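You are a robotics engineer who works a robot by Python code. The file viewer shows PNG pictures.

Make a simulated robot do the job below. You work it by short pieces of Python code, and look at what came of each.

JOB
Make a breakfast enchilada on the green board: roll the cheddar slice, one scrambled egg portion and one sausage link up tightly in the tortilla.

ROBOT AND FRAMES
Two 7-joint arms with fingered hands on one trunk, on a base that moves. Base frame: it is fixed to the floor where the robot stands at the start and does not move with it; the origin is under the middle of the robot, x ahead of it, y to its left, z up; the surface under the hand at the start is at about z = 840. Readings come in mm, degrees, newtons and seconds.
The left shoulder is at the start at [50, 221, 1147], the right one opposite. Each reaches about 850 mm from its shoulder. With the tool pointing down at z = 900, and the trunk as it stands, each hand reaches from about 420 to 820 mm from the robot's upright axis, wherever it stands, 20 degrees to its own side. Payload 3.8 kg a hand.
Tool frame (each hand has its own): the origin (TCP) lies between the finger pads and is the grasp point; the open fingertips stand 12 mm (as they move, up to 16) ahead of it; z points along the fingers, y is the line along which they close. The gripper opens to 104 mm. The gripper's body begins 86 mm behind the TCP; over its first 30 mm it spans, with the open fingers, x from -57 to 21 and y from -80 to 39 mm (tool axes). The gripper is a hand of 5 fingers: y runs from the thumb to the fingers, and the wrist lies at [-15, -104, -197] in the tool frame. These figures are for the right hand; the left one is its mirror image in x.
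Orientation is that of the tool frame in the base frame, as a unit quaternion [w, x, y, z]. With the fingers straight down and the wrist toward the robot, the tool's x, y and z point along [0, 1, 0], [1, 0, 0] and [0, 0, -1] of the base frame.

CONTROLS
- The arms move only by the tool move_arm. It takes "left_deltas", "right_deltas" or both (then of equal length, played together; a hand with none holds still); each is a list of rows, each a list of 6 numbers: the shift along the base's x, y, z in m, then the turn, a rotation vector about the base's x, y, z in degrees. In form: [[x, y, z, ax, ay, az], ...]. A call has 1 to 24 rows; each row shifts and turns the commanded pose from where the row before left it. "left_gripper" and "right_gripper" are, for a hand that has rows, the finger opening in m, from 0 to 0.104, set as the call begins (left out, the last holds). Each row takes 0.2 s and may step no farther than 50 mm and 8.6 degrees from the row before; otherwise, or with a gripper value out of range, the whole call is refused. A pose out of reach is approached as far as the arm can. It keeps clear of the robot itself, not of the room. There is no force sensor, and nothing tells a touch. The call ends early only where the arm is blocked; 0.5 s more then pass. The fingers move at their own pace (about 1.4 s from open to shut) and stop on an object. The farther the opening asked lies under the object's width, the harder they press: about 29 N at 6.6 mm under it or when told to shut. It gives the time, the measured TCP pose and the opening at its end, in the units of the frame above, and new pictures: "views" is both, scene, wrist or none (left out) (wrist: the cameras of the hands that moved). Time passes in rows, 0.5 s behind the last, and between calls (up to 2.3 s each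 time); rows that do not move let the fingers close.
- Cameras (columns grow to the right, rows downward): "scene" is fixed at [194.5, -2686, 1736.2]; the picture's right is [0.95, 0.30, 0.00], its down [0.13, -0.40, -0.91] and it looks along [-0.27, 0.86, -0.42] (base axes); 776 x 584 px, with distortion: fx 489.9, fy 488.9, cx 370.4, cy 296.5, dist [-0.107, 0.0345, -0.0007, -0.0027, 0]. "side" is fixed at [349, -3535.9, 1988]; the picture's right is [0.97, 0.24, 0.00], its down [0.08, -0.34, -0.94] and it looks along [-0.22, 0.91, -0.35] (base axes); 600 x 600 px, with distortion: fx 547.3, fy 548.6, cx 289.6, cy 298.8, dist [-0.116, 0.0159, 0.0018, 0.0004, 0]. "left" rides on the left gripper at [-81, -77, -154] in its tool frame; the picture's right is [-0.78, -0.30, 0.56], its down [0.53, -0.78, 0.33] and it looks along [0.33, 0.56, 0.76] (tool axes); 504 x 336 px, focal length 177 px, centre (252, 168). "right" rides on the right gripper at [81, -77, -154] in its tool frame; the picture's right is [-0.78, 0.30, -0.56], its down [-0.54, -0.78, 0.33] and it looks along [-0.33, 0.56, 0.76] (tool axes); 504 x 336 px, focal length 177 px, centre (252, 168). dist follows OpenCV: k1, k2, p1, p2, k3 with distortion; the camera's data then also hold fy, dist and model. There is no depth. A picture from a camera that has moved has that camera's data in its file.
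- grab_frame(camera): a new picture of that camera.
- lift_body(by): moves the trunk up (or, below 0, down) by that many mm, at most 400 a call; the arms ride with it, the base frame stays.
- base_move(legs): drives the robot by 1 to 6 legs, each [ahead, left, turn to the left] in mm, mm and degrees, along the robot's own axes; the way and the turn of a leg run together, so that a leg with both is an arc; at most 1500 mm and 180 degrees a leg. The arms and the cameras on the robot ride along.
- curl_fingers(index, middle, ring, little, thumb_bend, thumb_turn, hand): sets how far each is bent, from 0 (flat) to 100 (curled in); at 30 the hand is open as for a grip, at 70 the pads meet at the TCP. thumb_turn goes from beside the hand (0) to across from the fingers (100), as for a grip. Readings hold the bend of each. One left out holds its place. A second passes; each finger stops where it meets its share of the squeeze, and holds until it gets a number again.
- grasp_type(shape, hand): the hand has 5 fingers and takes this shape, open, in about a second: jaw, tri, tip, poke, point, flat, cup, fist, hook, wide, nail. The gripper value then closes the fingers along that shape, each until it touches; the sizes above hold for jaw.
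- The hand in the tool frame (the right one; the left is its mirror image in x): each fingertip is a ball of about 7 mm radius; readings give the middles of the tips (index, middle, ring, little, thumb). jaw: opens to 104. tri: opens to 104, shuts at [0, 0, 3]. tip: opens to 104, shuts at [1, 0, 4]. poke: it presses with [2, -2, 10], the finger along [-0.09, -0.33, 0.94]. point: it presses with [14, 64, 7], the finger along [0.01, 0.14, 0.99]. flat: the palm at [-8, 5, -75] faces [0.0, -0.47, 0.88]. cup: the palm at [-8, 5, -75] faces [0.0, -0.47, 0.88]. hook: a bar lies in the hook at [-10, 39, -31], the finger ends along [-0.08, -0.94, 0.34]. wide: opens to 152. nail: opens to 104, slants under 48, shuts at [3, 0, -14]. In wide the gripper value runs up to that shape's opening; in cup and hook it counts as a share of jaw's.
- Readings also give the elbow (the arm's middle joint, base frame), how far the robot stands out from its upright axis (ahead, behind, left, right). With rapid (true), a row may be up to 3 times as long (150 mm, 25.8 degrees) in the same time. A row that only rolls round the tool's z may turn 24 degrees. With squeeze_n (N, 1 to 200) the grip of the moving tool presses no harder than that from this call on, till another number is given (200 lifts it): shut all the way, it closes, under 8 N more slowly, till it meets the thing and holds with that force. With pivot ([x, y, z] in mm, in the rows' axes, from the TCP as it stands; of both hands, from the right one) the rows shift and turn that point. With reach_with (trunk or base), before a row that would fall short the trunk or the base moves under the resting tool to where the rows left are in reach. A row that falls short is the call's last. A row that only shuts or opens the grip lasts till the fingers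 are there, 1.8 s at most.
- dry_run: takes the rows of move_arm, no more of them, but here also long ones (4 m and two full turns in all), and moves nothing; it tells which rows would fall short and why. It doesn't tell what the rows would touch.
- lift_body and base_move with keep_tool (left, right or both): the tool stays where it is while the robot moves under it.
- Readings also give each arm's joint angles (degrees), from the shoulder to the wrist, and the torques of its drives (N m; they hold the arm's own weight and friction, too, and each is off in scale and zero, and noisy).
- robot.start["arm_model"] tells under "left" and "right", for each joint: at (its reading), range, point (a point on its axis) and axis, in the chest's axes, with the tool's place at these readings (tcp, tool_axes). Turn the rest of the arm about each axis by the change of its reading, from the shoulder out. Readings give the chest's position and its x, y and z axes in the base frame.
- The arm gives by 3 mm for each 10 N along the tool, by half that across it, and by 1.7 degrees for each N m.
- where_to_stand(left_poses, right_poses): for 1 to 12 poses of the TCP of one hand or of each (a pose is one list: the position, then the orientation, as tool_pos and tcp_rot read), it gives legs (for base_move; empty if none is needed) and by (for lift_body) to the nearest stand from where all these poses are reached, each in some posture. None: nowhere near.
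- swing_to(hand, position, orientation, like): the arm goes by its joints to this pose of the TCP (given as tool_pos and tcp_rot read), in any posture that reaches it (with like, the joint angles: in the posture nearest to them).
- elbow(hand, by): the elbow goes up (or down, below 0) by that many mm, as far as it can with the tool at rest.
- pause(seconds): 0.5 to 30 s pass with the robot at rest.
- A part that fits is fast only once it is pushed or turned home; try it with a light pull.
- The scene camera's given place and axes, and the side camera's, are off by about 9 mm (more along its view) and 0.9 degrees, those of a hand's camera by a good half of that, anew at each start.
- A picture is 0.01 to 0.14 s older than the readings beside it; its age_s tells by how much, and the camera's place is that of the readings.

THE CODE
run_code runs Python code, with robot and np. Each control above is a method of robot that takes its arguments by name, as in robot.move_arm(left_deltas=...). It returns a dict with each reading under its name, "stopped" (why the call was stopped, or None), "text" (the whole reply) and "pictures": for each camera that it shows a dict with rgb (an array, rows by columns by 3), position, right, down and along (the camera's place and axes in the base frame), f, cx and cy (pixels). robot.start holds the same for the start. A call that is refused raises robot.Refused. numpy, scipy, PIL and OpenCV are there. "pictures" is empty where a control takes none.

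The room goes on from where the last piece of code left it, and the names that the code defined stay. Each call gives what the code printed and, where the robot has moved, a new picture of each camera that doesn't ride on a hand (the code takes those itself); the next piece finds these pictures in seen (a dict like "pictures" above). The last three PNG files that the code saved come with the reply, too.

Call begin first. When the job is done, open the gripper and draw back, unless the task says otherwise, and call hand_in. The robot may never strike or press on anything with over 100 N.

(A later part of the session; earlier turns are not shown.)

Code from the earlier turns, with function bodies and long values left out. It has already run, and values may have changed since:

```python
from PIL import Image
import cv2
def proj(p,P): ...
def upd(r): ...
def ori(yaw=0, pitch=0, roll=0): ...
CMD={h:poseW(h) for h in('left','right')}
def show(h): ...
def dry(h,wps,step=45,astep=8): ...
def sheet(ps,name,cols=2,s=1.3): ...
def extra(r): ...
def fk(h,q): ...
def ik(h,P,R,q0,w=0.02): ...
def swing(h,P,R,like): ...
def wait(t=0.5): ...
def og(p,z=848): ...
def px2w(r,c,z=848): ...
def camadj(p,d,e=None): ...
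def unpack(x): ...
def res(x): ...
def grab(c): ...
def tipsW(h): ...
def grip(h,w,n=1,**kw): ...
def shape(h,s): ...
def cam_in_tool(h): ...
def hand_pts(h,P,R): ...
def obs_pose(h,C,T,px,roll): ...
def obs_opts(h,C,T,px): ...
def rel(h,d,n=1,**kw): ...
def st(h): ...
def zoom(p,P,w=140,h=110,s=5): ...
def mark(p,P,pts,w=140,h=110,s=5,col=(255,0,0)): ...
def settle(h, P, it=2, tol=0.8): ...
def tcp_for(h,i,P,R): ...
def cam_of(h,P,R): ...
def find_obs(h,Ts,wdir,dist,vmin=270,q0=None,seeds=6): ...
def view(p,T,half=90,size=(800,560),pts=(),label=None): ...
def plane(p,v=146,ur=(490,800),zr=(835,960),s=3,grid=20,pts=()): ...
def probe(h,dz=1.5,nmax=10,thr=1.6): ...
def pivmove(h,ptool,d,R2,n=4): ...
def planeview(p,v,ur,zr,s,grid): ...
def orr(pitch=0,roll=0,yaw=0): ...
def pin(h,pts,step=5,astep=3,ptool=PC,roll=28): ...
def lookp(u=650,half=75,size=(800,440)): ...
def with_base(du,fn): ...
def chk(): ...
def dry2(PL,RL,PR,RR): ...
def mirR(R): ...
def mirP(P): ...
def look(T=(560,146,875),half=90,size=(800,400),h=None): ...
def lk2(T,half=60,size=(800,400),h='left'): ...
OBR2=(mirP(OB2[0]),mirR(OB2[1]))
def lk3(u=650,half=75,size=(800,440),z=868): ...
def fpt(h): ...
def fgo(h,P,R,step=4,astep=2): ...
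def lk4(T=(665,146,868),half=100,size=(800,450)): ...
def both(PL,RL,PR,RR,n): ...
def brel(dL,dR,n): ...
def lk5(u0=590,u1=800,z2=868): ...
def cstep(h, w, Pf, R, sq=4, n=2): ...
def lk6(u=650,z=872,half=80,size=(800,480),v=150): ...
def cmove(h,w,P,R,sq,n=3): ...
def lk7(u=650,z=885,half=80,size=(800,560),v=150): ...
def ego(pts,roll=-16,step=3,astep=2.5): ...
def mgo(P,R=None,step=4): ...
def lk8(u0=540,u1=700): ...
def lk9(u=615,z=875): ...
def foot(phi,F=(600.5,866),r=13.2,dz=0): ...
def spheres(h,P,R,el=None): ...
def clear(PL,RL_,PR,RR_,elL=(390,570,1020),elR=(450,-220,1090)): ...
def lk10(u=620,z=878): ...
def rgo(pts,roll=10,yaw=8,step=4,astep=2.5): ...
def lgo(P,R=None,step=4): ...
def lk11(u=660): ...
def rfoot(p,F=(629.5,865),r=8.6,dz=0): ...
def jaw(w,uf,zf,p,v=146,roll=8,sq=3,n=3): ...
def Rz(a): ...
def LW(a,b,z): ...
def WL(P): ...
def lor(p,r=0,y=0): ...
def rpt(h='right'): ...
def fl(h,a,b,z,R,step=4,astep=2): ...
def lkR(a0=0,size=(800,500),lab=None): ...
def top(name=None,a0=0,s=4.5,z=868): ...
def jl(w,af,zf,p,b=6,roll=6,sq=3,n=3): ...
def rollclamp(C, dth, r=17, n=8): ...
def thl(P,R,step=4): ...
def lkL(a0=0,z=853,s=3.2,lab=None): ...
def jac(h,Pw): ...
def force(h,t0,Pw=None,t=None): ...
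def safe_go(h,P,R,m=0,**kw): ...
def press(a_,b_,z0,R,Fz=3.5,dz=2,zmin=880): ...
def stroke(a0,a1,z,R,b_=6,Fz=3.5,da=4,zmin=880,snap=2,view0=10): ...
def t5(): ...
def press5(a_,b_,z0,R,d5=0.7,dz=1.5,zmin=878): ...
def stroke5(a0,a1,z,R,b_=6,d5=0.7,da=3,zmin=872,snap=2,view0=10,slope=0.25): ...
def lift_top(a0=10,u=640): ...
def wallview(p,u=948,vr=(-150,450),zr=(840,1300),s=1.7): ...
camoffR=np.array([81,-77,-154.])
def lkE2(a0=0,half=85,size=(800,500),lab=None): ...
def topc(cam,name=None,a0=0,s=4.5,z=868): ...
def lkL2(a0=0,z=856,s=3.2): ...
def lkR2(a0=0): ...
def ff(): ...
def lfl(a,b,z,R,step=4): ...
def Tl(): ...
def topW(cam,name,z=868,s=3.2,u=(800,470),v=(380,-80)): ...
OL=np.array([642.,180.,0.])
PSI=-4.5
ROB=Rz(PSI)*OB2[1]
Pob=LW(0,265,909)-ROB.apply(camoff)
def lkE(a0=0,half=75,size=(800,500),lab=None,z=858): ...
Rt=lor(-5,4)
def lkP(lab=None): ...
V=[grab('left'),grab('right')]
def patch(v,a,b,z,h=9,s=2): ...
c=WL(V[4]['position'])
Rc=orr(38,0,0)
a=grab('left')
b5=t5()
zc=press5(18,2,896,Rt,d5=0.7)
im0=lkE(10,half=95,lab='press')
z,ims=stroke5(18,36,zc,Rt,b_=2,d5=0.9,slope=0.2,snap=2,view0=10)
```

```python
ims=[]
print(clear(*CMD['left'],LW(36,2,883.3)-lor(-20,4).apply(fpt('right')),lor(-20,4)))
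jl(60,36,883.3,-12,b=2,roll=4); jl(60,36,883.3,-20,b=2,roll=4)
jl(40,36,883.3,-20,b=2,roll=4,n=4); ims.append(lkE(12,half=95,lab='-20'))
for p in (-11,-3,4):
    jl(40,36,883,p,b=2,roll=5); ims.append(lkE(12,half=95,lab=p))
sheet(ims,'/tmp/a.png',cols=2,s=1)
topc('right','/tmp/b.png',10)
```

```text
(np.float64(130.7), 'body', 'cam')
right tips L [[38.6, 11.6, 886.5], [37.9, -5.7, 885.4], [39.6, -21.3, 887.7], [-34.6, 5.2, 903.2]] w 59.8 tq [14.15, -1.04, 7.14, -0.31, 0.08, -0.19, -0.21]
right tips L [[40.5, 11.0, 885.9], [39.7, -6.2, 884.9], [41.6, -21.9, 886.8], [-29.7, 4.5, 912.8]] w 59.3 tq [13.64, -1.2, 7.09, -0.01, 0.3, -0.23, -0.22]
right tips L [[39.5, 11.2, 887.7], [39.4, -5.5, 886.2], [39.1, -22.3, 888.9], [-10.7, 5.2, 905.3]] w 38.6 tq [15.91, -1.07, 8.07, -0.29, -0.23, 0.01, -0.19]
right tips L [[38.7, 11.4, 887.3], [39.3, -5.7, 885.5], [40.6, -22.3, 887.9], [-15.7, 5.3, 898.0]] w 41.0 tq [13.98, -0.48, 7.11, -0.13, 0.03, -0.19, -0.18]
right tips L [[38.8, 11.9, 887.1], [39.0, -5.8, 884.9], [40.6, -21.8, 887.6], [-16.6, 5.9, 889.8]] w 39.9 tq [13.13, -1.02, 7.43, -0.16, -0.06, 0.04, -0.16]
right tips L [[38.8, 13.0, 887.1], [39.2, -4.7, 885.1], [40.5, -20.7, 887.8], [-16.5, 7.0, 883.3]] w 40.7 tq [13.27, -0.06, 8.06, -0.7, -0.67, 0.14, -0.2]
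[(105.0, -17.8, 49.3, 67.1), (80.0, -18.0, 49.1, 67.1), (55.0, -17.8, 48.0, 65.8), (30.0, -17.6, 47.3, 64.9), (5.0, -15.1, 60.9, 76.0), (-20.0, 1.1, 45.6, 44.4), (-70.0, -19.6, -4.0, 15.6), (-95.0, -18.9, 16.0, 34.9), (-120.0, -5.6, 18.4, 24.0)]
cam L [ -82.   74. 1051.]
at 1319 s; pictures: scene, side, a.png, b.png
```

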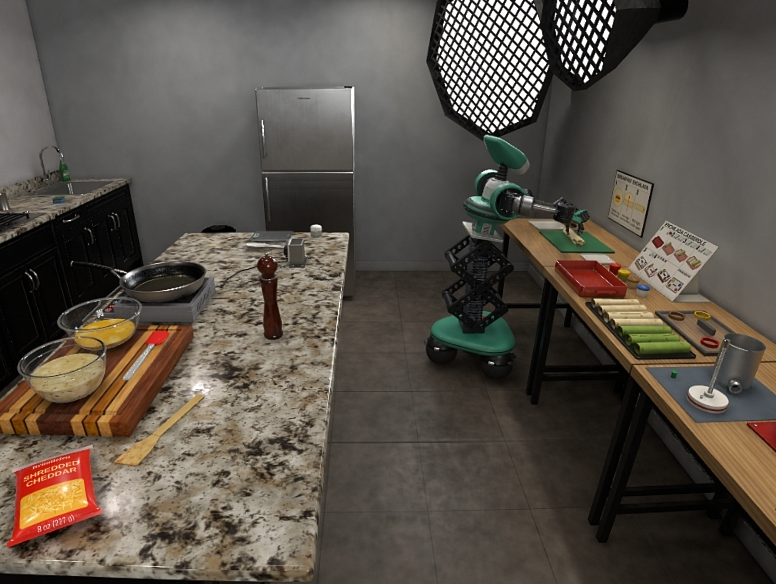

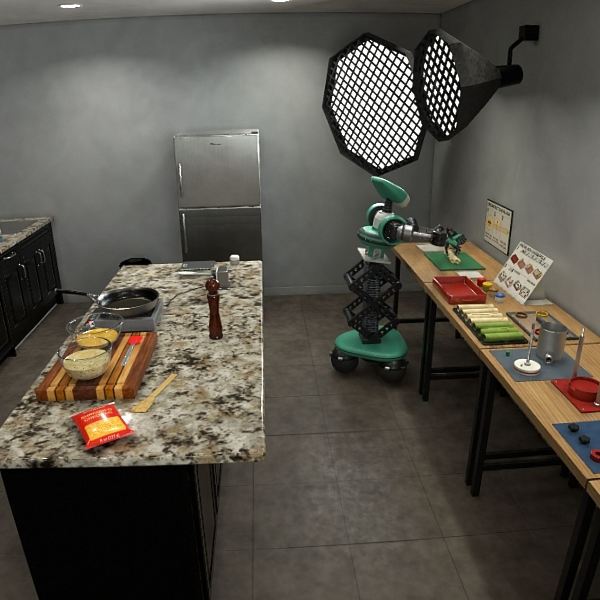

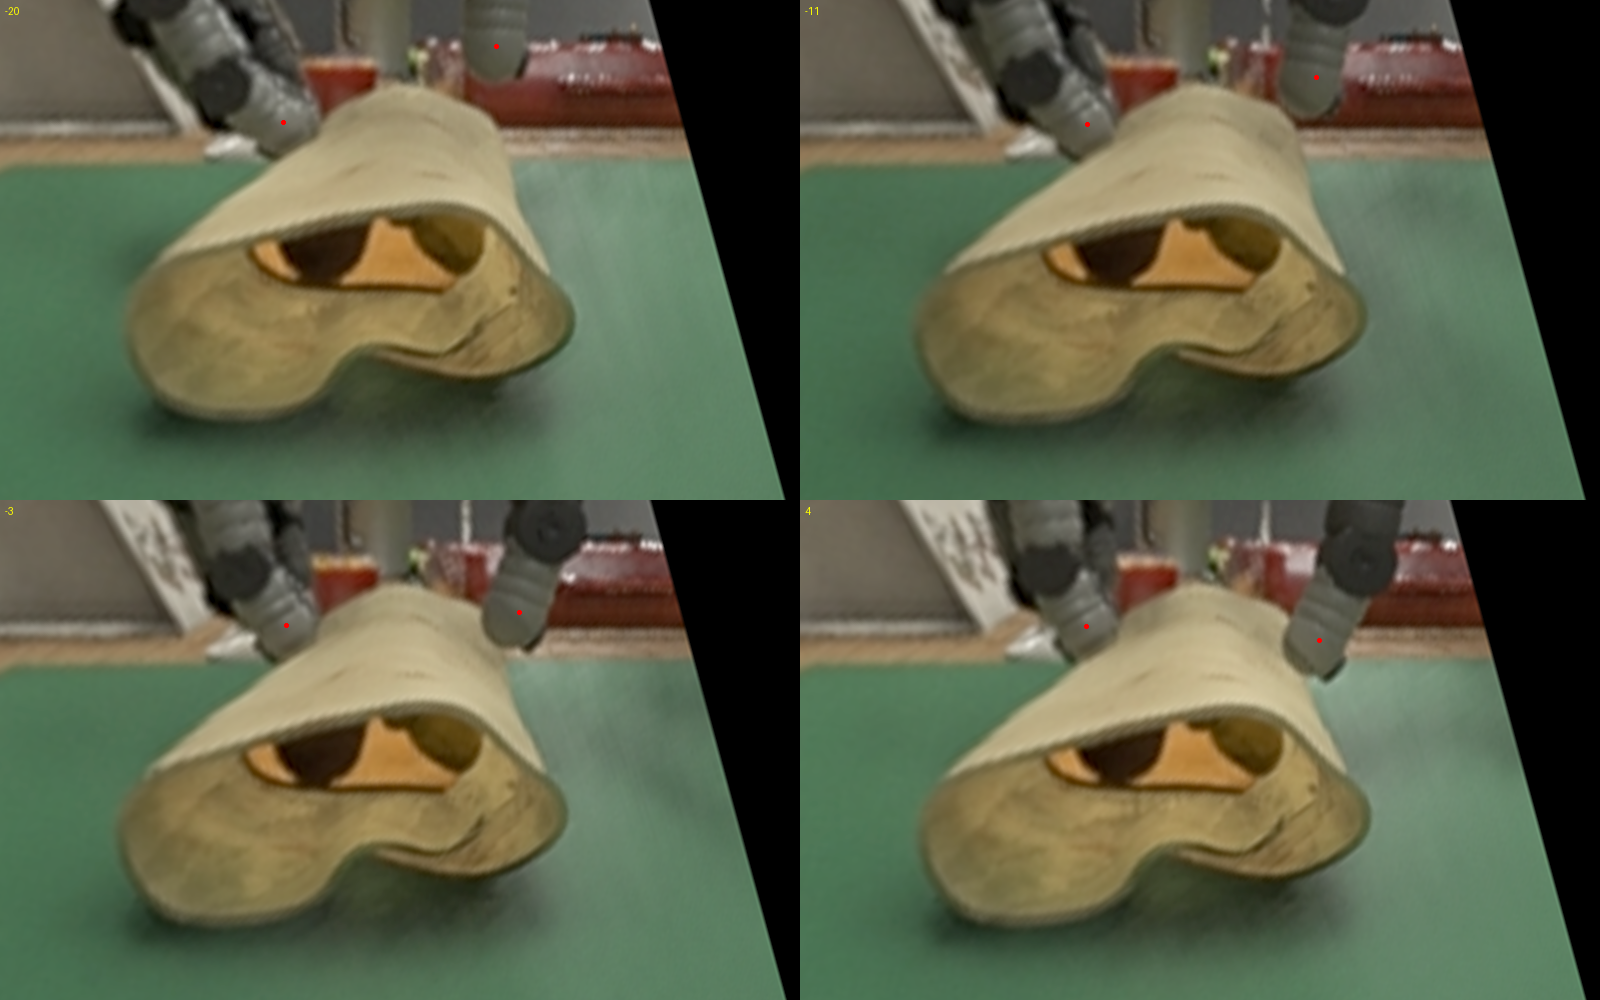

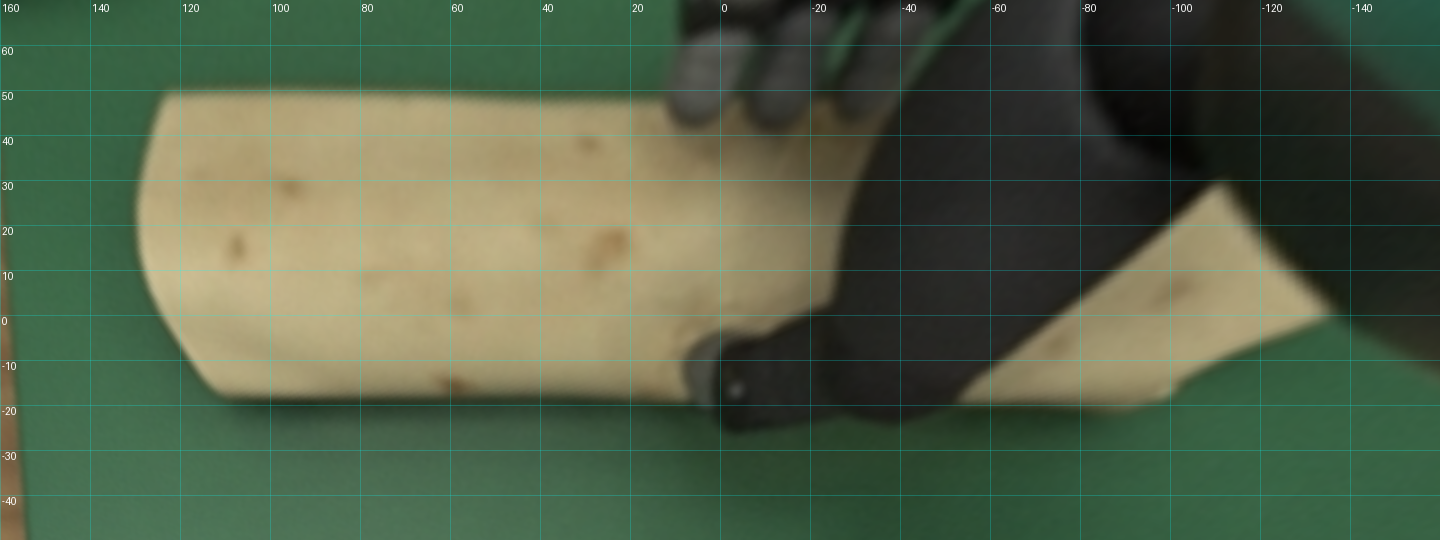

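```python
ims=[]
jl(34,36,883,11,b=2,roll=5); ims.append(lkE(12,half=95,lab=11))
jl(32,36,883,18,b=2,roll=5); ims.append(lkE(12,half=95,lab=18))
robot.pause(seconds=1)
jl(58,36,883,14,b=2,roll=5,n=4); ims.append(lkE(12,half=95,lab='thumb off'))
jl(58,37,888,12,b=2,roll=5); jl(64,38,894,8,b=2,roll=5); ims.append(lkE(12,half=95,lab='rel'))
jl(70,40,915,4,b=2,roll=5); ims.append(lkE(12,half=95,lab='up'))
jl(80,40,940,0,b=2,roll=5)
safe_go('right',(648,70,965),orr(-30,8),step=25)
ims.append(lkE(12,half=95,lab='free'))
sheet(ims,'/tmp/a.png',cols=2,s=1)
topc('right','/tmp/b.png',10)
```

```text
right tips L [[36.9, 11.5, 887.9], [37.6, -5.2, 886.9], [34.6, -22.3, 887.4], [-13.5, 6.3, 879.6]] w 37.3 tq [12.48, 0.95, 7.19, -1.08, -0.93, -0.19, -0.15]
right tips L [[37.2, 11.3, 890.6], [38.1, -5.3, 889.7], [35.1, -22.4, 889.9], [-10.5, 5.7, 876.9]] w 36.7 tq [11.54, 0.04, 6.41, -1.08, -0.68, -0.15, -0.16]
right tips L [[41.1, 10.7, 888.4], [40.9, -6.0, 887.8], [39.0, -23.2, 889.2], [-31.6, 5.4, 870.7]] w 60.3 tq [11.81, 0.18, 6.3, -0.18, 0.02, -0.5, -0.21]
right tips L [[38.2, 11.9, 890.1], [37.2, -5.2, 889.3], [38.7, -21.7, 891.4], [-32.8, 6.3, 875.5]] w 57.4 tq [13.49, 0.26, 8.18, -0.58, -0.58, -0.15, -0.2]
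right tips L [[39.2, 11.2, 894.8], [40.0, -5.1, 893.0], [40.0, -22.6, 895.4], [-39.6, 6.0, 883.9]] w 64.5 tq [14.4, -0.62, 9.06, -0.48, -1.15, -0.18, -0.11]
right tips L [[40.9, 13.1, 917.5], [41.1, -4.0, 916.5], [41.7, -21.0, 919.1], [-44.3, 6.8, 912.0]] w 70.7 tq [14.24, -0.64, 8.9, -0.84, -1.08, 0.1, -0.2]
right tips L [[42.2, 11.6, 943.0], [42.6, -5.7, 941.9], [42.9, -23.0, 943.5], [-51.6, 5.6, 943.3]] w 80.2 tq [14.59, 0.53, 9.12, -0.86, -0.95, 0.06, -0.19]
[(130.0, 1.6, 52.9, 51.3), (105.0, -3.6, 58.4, 62.0), (80.0, -5.8, 56.7, 62.4), (55.0, -7.3, 54.0, 61.3), (30.0, -9.8, 52.2, 62.0), (5.0, -12.7, 50.4, 63.1), (-20.0, -17.3, 47.8, 65.1), (-45.0, -20.2, 45.6, 65.8), (-70.0, -22.7, 43.3, 66.0), (-95.0, -22.0, 40.9, 62.9), (-120.0, -13.6, 68.9, 82.4)]
cam L [  29.  -45. 1156.]
at 1330 s; pictures: scene, side, a.png, b.png
```

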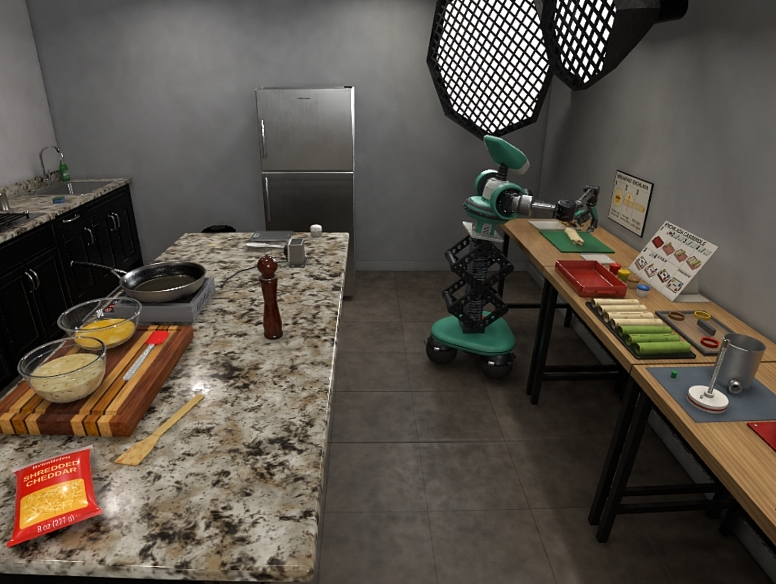

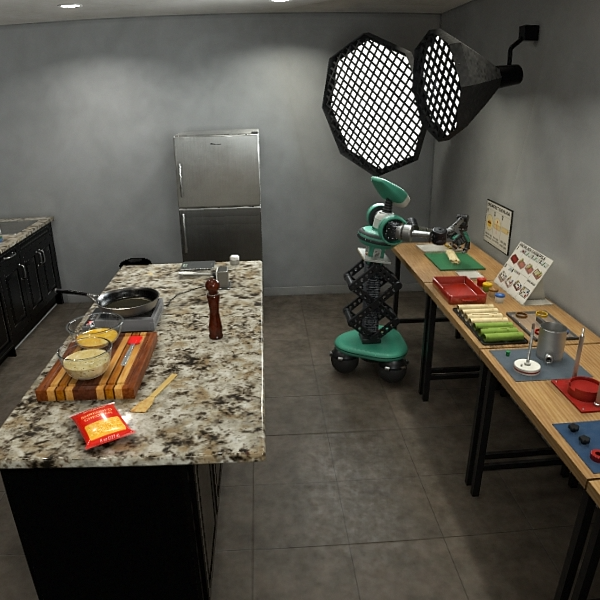

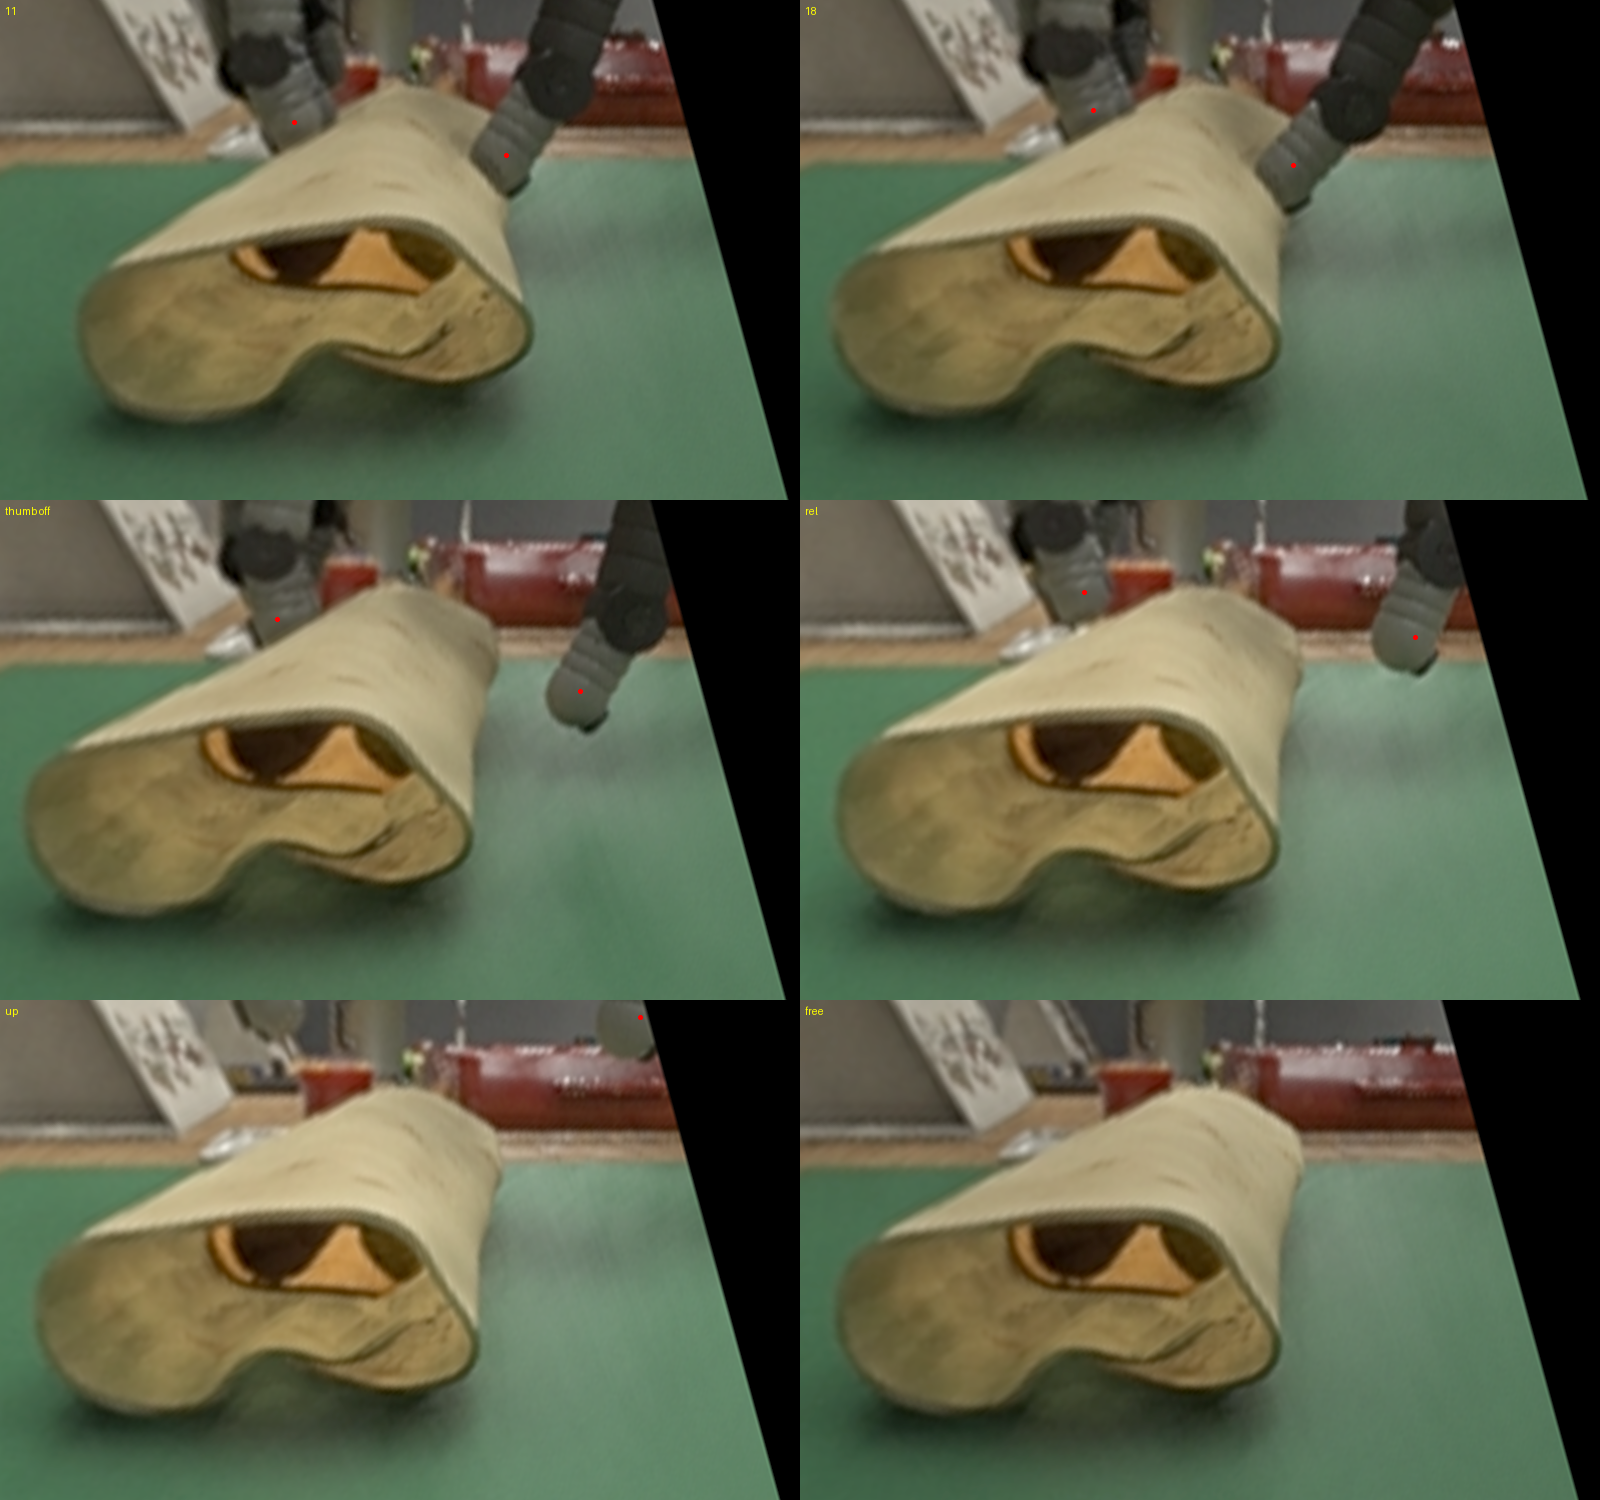

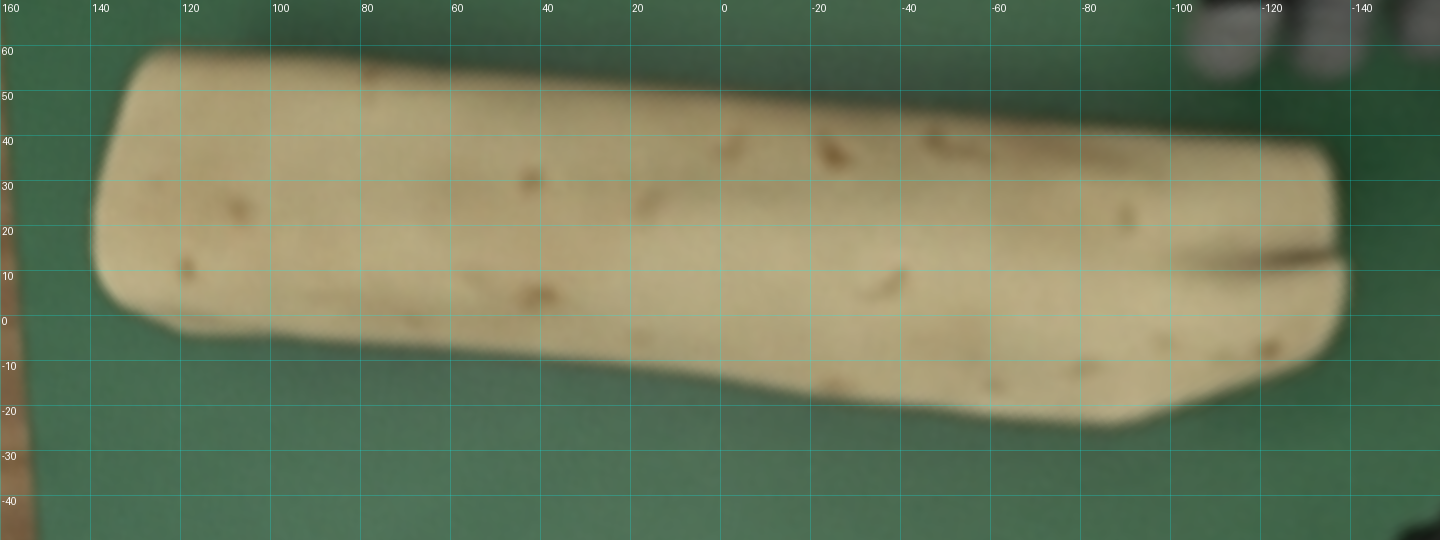

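```python
upd(robot.pause(seconds=10))
topc('right','/tmp/b.png',10)
P,R=CMD['left']; safe_go('left',P+[0,0,70],R,step=20)
safe_go('left',(660,330,1000),orr(-15,-10),step=25)
OL=LW(18,0,0); PSI=-9.5
ROR=Rz(PSI)*OBR2[1]; Por=LW(0,-285,908)-ROR.apply(camoffR); print(np.round(Por))
shape('right','fist')
dry('right',[(Por+[0,0,60],ROR),(Por,ROR)])
safe_go('right',Por+[0,0,60],ROR,step=25)
safe_go('right',Por,ROR,step=15)
b=grab('right'); view(b,LW(0,-120,872),55,(1200,800)).save('/tmp/a.png')
```

```text
[(130.0, 2.2, 49.6, 47.3), (105.0, -4.0, 58.0, 62.0), (80.0, -5.8, 56.4, 62.2), (55.0, -7.1, 54.0, 61.1), (30.0, -9.6, 52.0, 61.6), (5.0, -12.2, 50.2, 62.4), (-20.0, -17.1, 47.6, 64.7), (-45.0, -19.8, 45.6, 65.3), (-70.0, -22.4, 43.1, 65.6), (-95.0, -22.2, 41.1, 63.3), (-120.0, -13.6, 68.9, 82.4)]
cam L [  28.  -44. 1155.]
[766.  10. 896.]
every row is in reach
right fingertips at the last pose, as now bent (base frame): [[704.0, 199.0, 927.0], [719.0, 196.0, 933.0], [732.0, 191.0, 938.0], [742.0, 187.0, 947.0], [699.0, 244.0, 913.0]]
at 1353 s; pictures: scene, side, b.png, a.png
```

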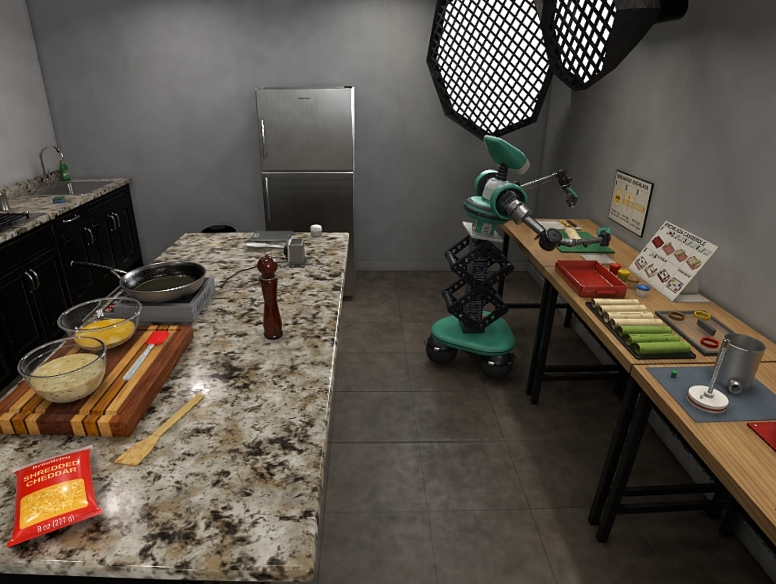

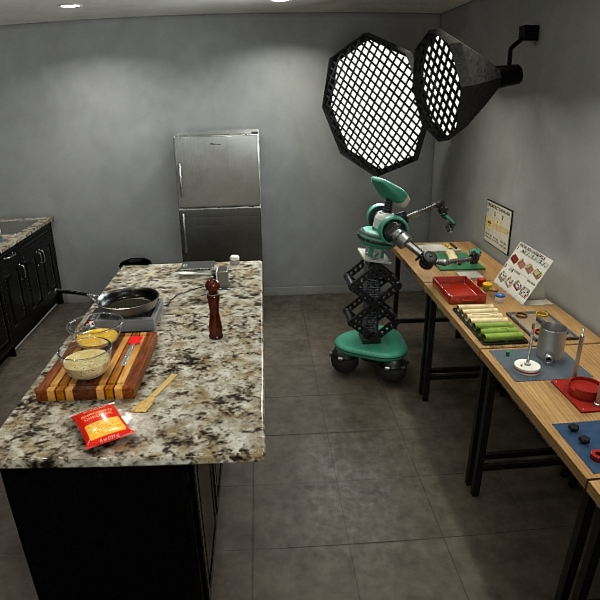

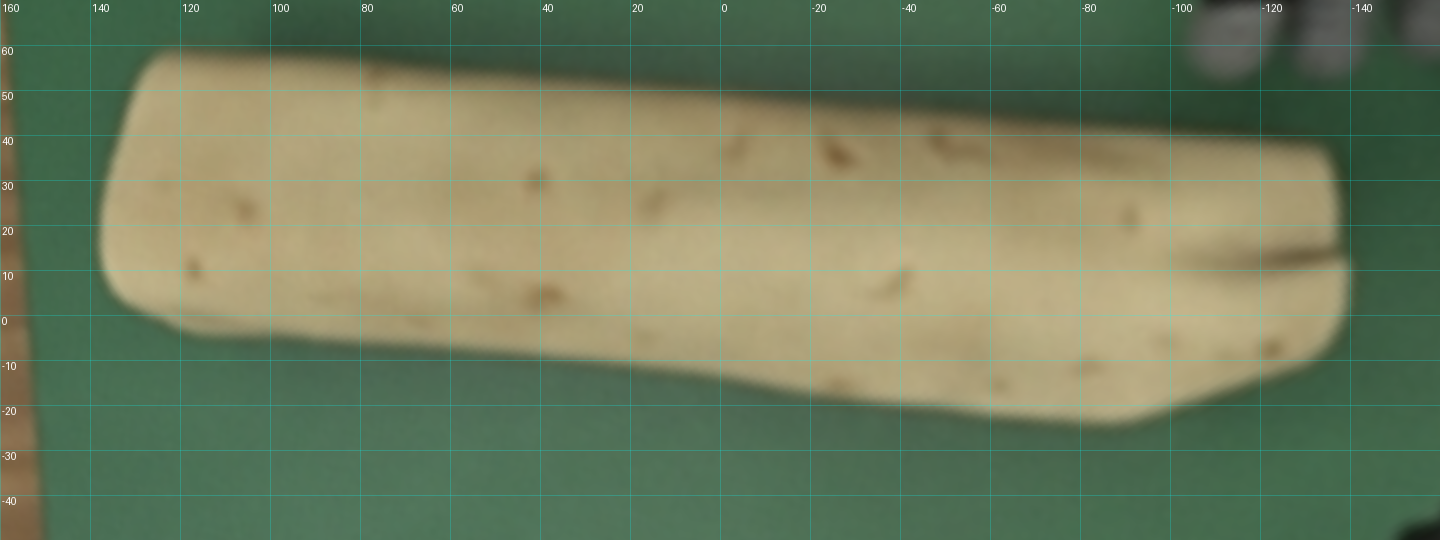

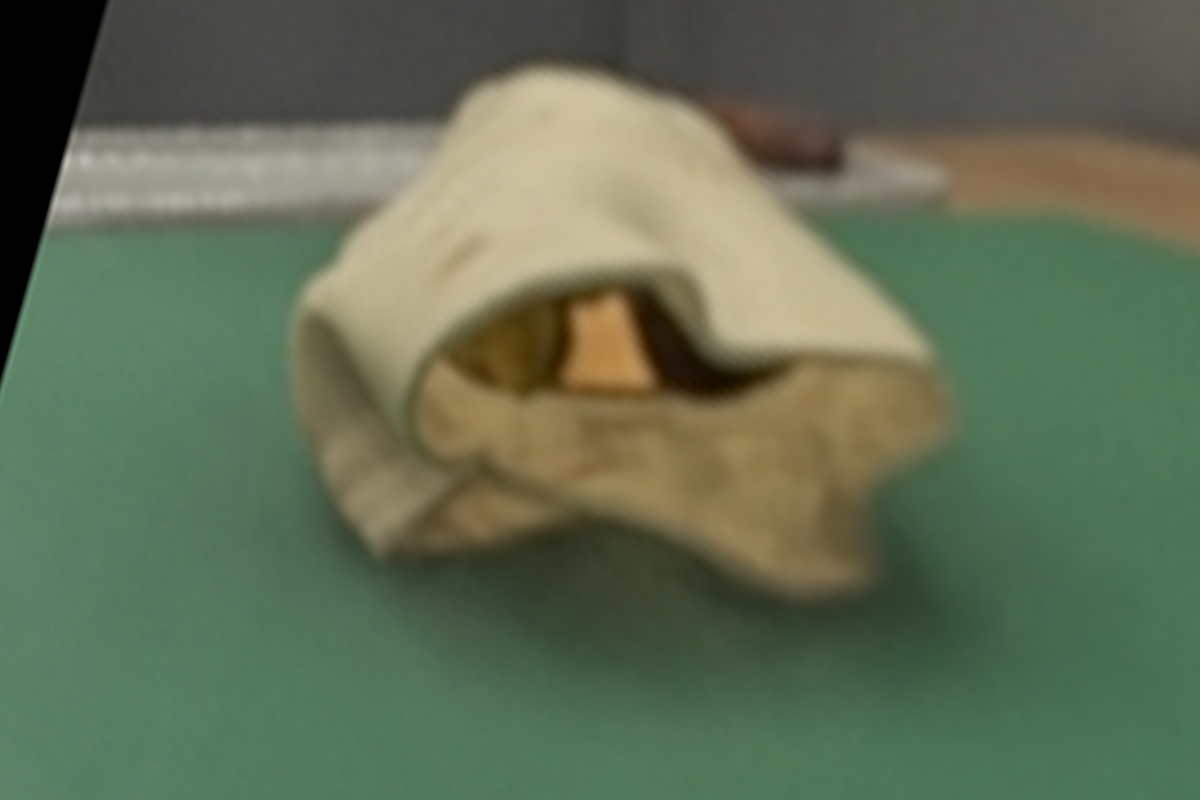

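```python
P,R=CMD['right']; safe_go('right',P+[0,0,75],R,step=20)
safe_go('right',(620,0,1010),orr(-10,8),step=25)
shape('right','jaw'); shape('left','jaw')
grip('right',104,n=4); grip('left',104,n=4)
safe_go('right',(570,-40,1030),orr(0,5),step=25)
safe_go('left',(570,340,1030),orr(0,-5),step=25)
upd(robot.pause(seconds=5))
a=grab('left'); b=grab('right')
sheet([a,b],'/tmp/a.png',cols=2,s=1.6)
s0=robot.start['pictures']['scene']['rgb']; s1=robot.grab_frame(camera='scene')['pictures']['scene']['rgb']
cr=lambda s: Image.fromarray(np.asarray(s).astype(np.uint8)[150:400,480:776]).resize((888,750),Image.LANCZOS)
sheet([cr(s0),cr(s1)],'/tmp/b.png',cols=2,s=1)
topW('left','/tmp/c.png',z=855,s=2,u=(860,440),v=(640,-120))
show('left'); show('right')
```

```text
cam [ 498.  281. 1184.]
left pos [ 575.1  344.  1029.3] err [ 5.1  4.  -0.7] rot err [ 0.1 -0.1 -0.4] grip 99.2 q [71.5, 62.3, -42.1, 127.6, 64.6, -91.3, 54.9] elb [ 300.  618. 1081.]
right pos [ 571.7  -42.4 1030.3] err [ 1.7 -2.4  0.3] rot err [0.1 0.  0.1] grip 101.8 q [93.4, 68.5, -66.0, 128.1, 70.6, -82.9, 60.0] elb [ 287. -334. 1132.]
at 1369 s; pictures: scene, side, a.png, b.png, c.png
```

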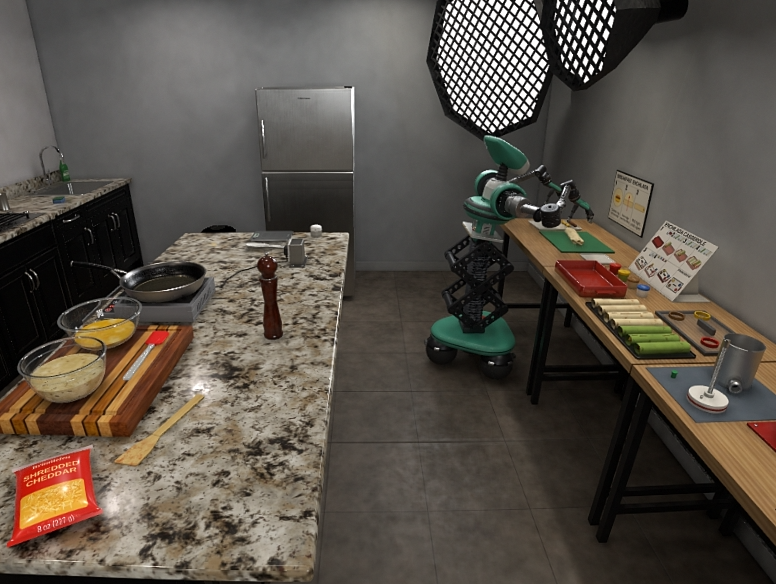

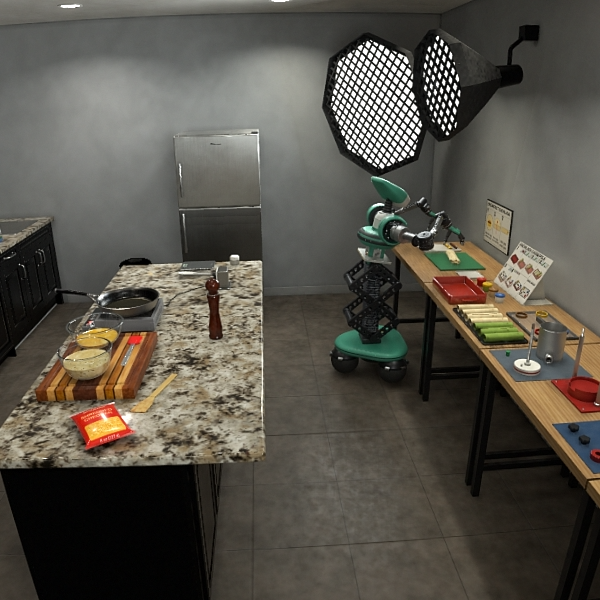

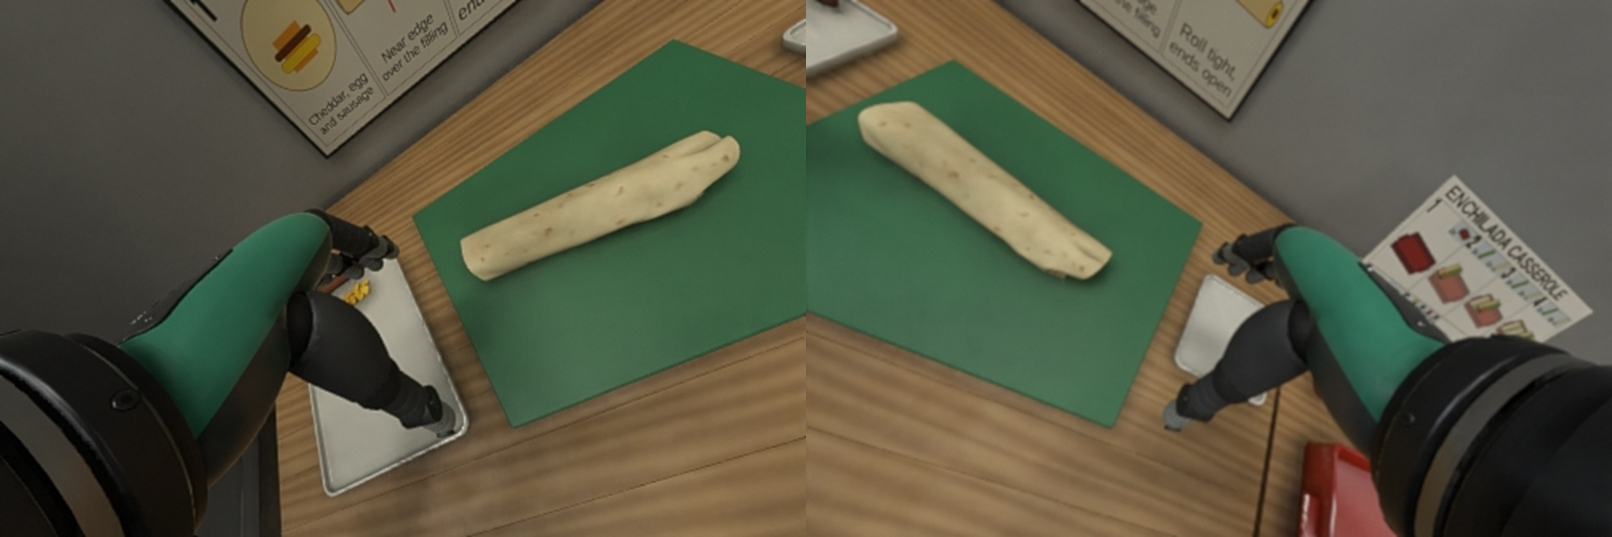

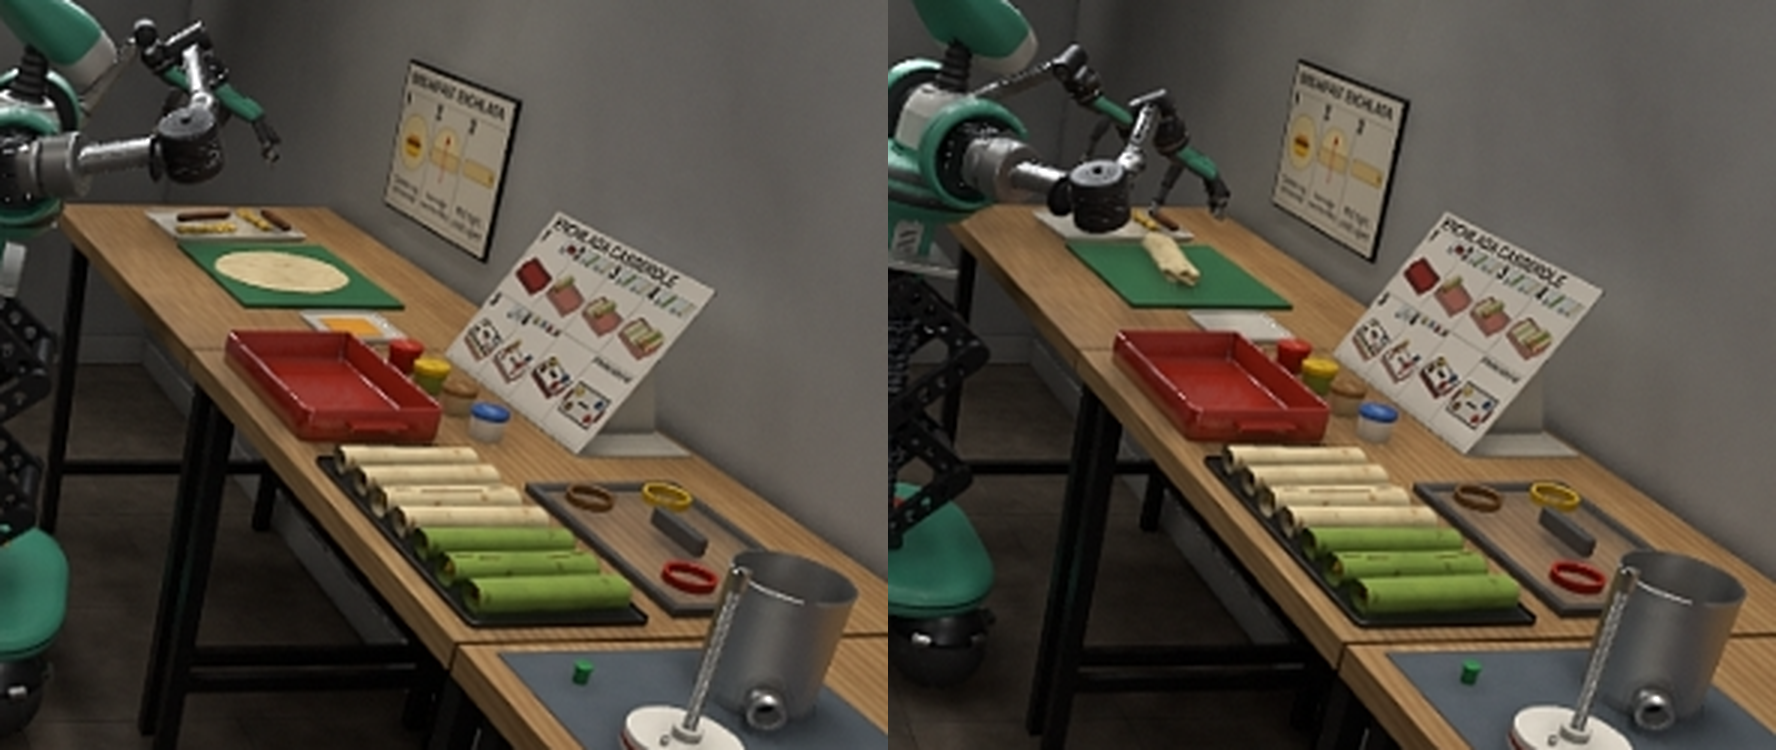

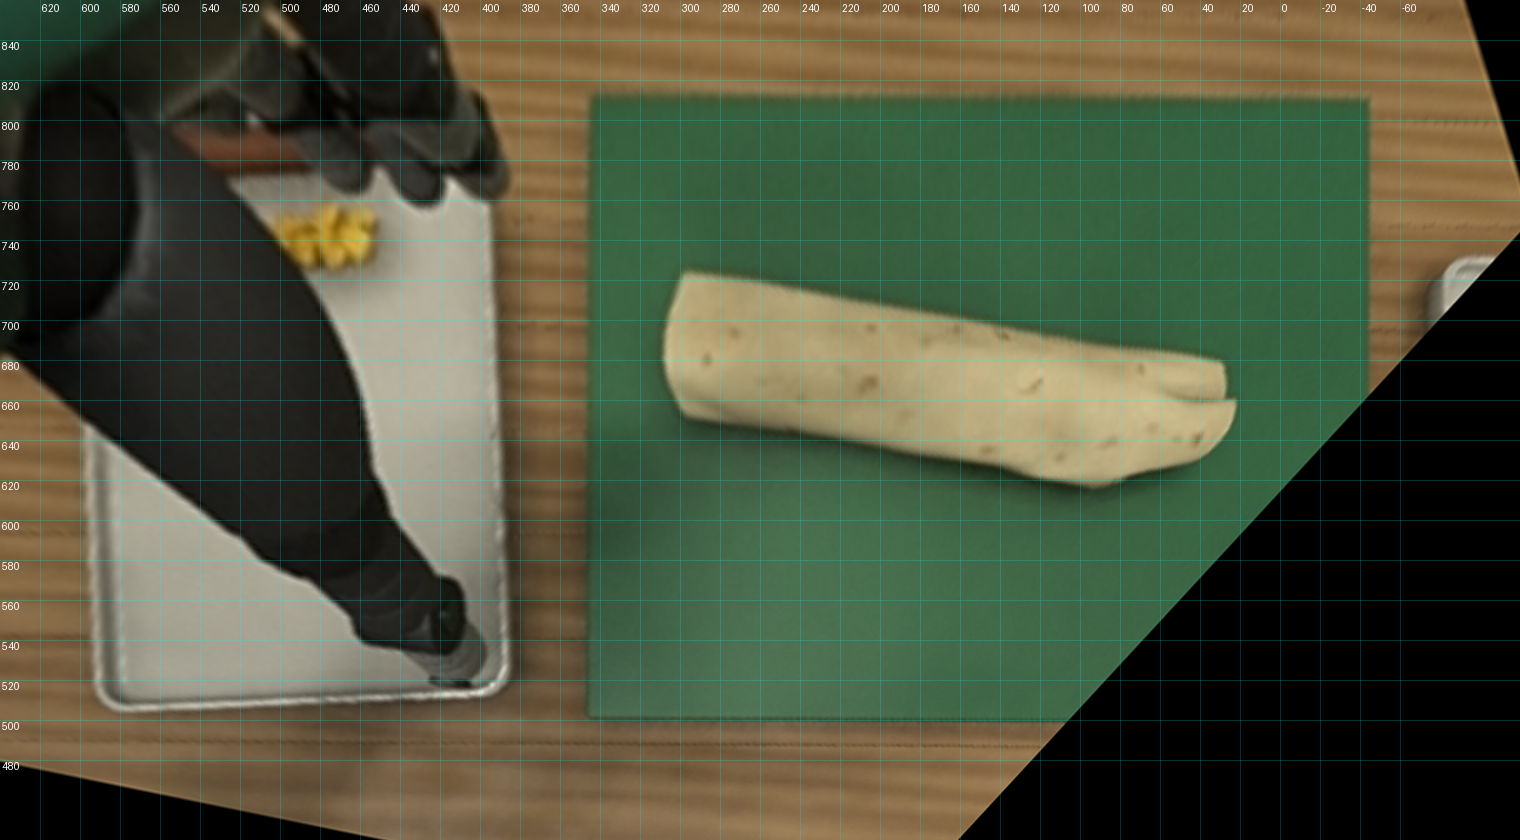

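Request:
hand_in()

```text
Handed in.
```

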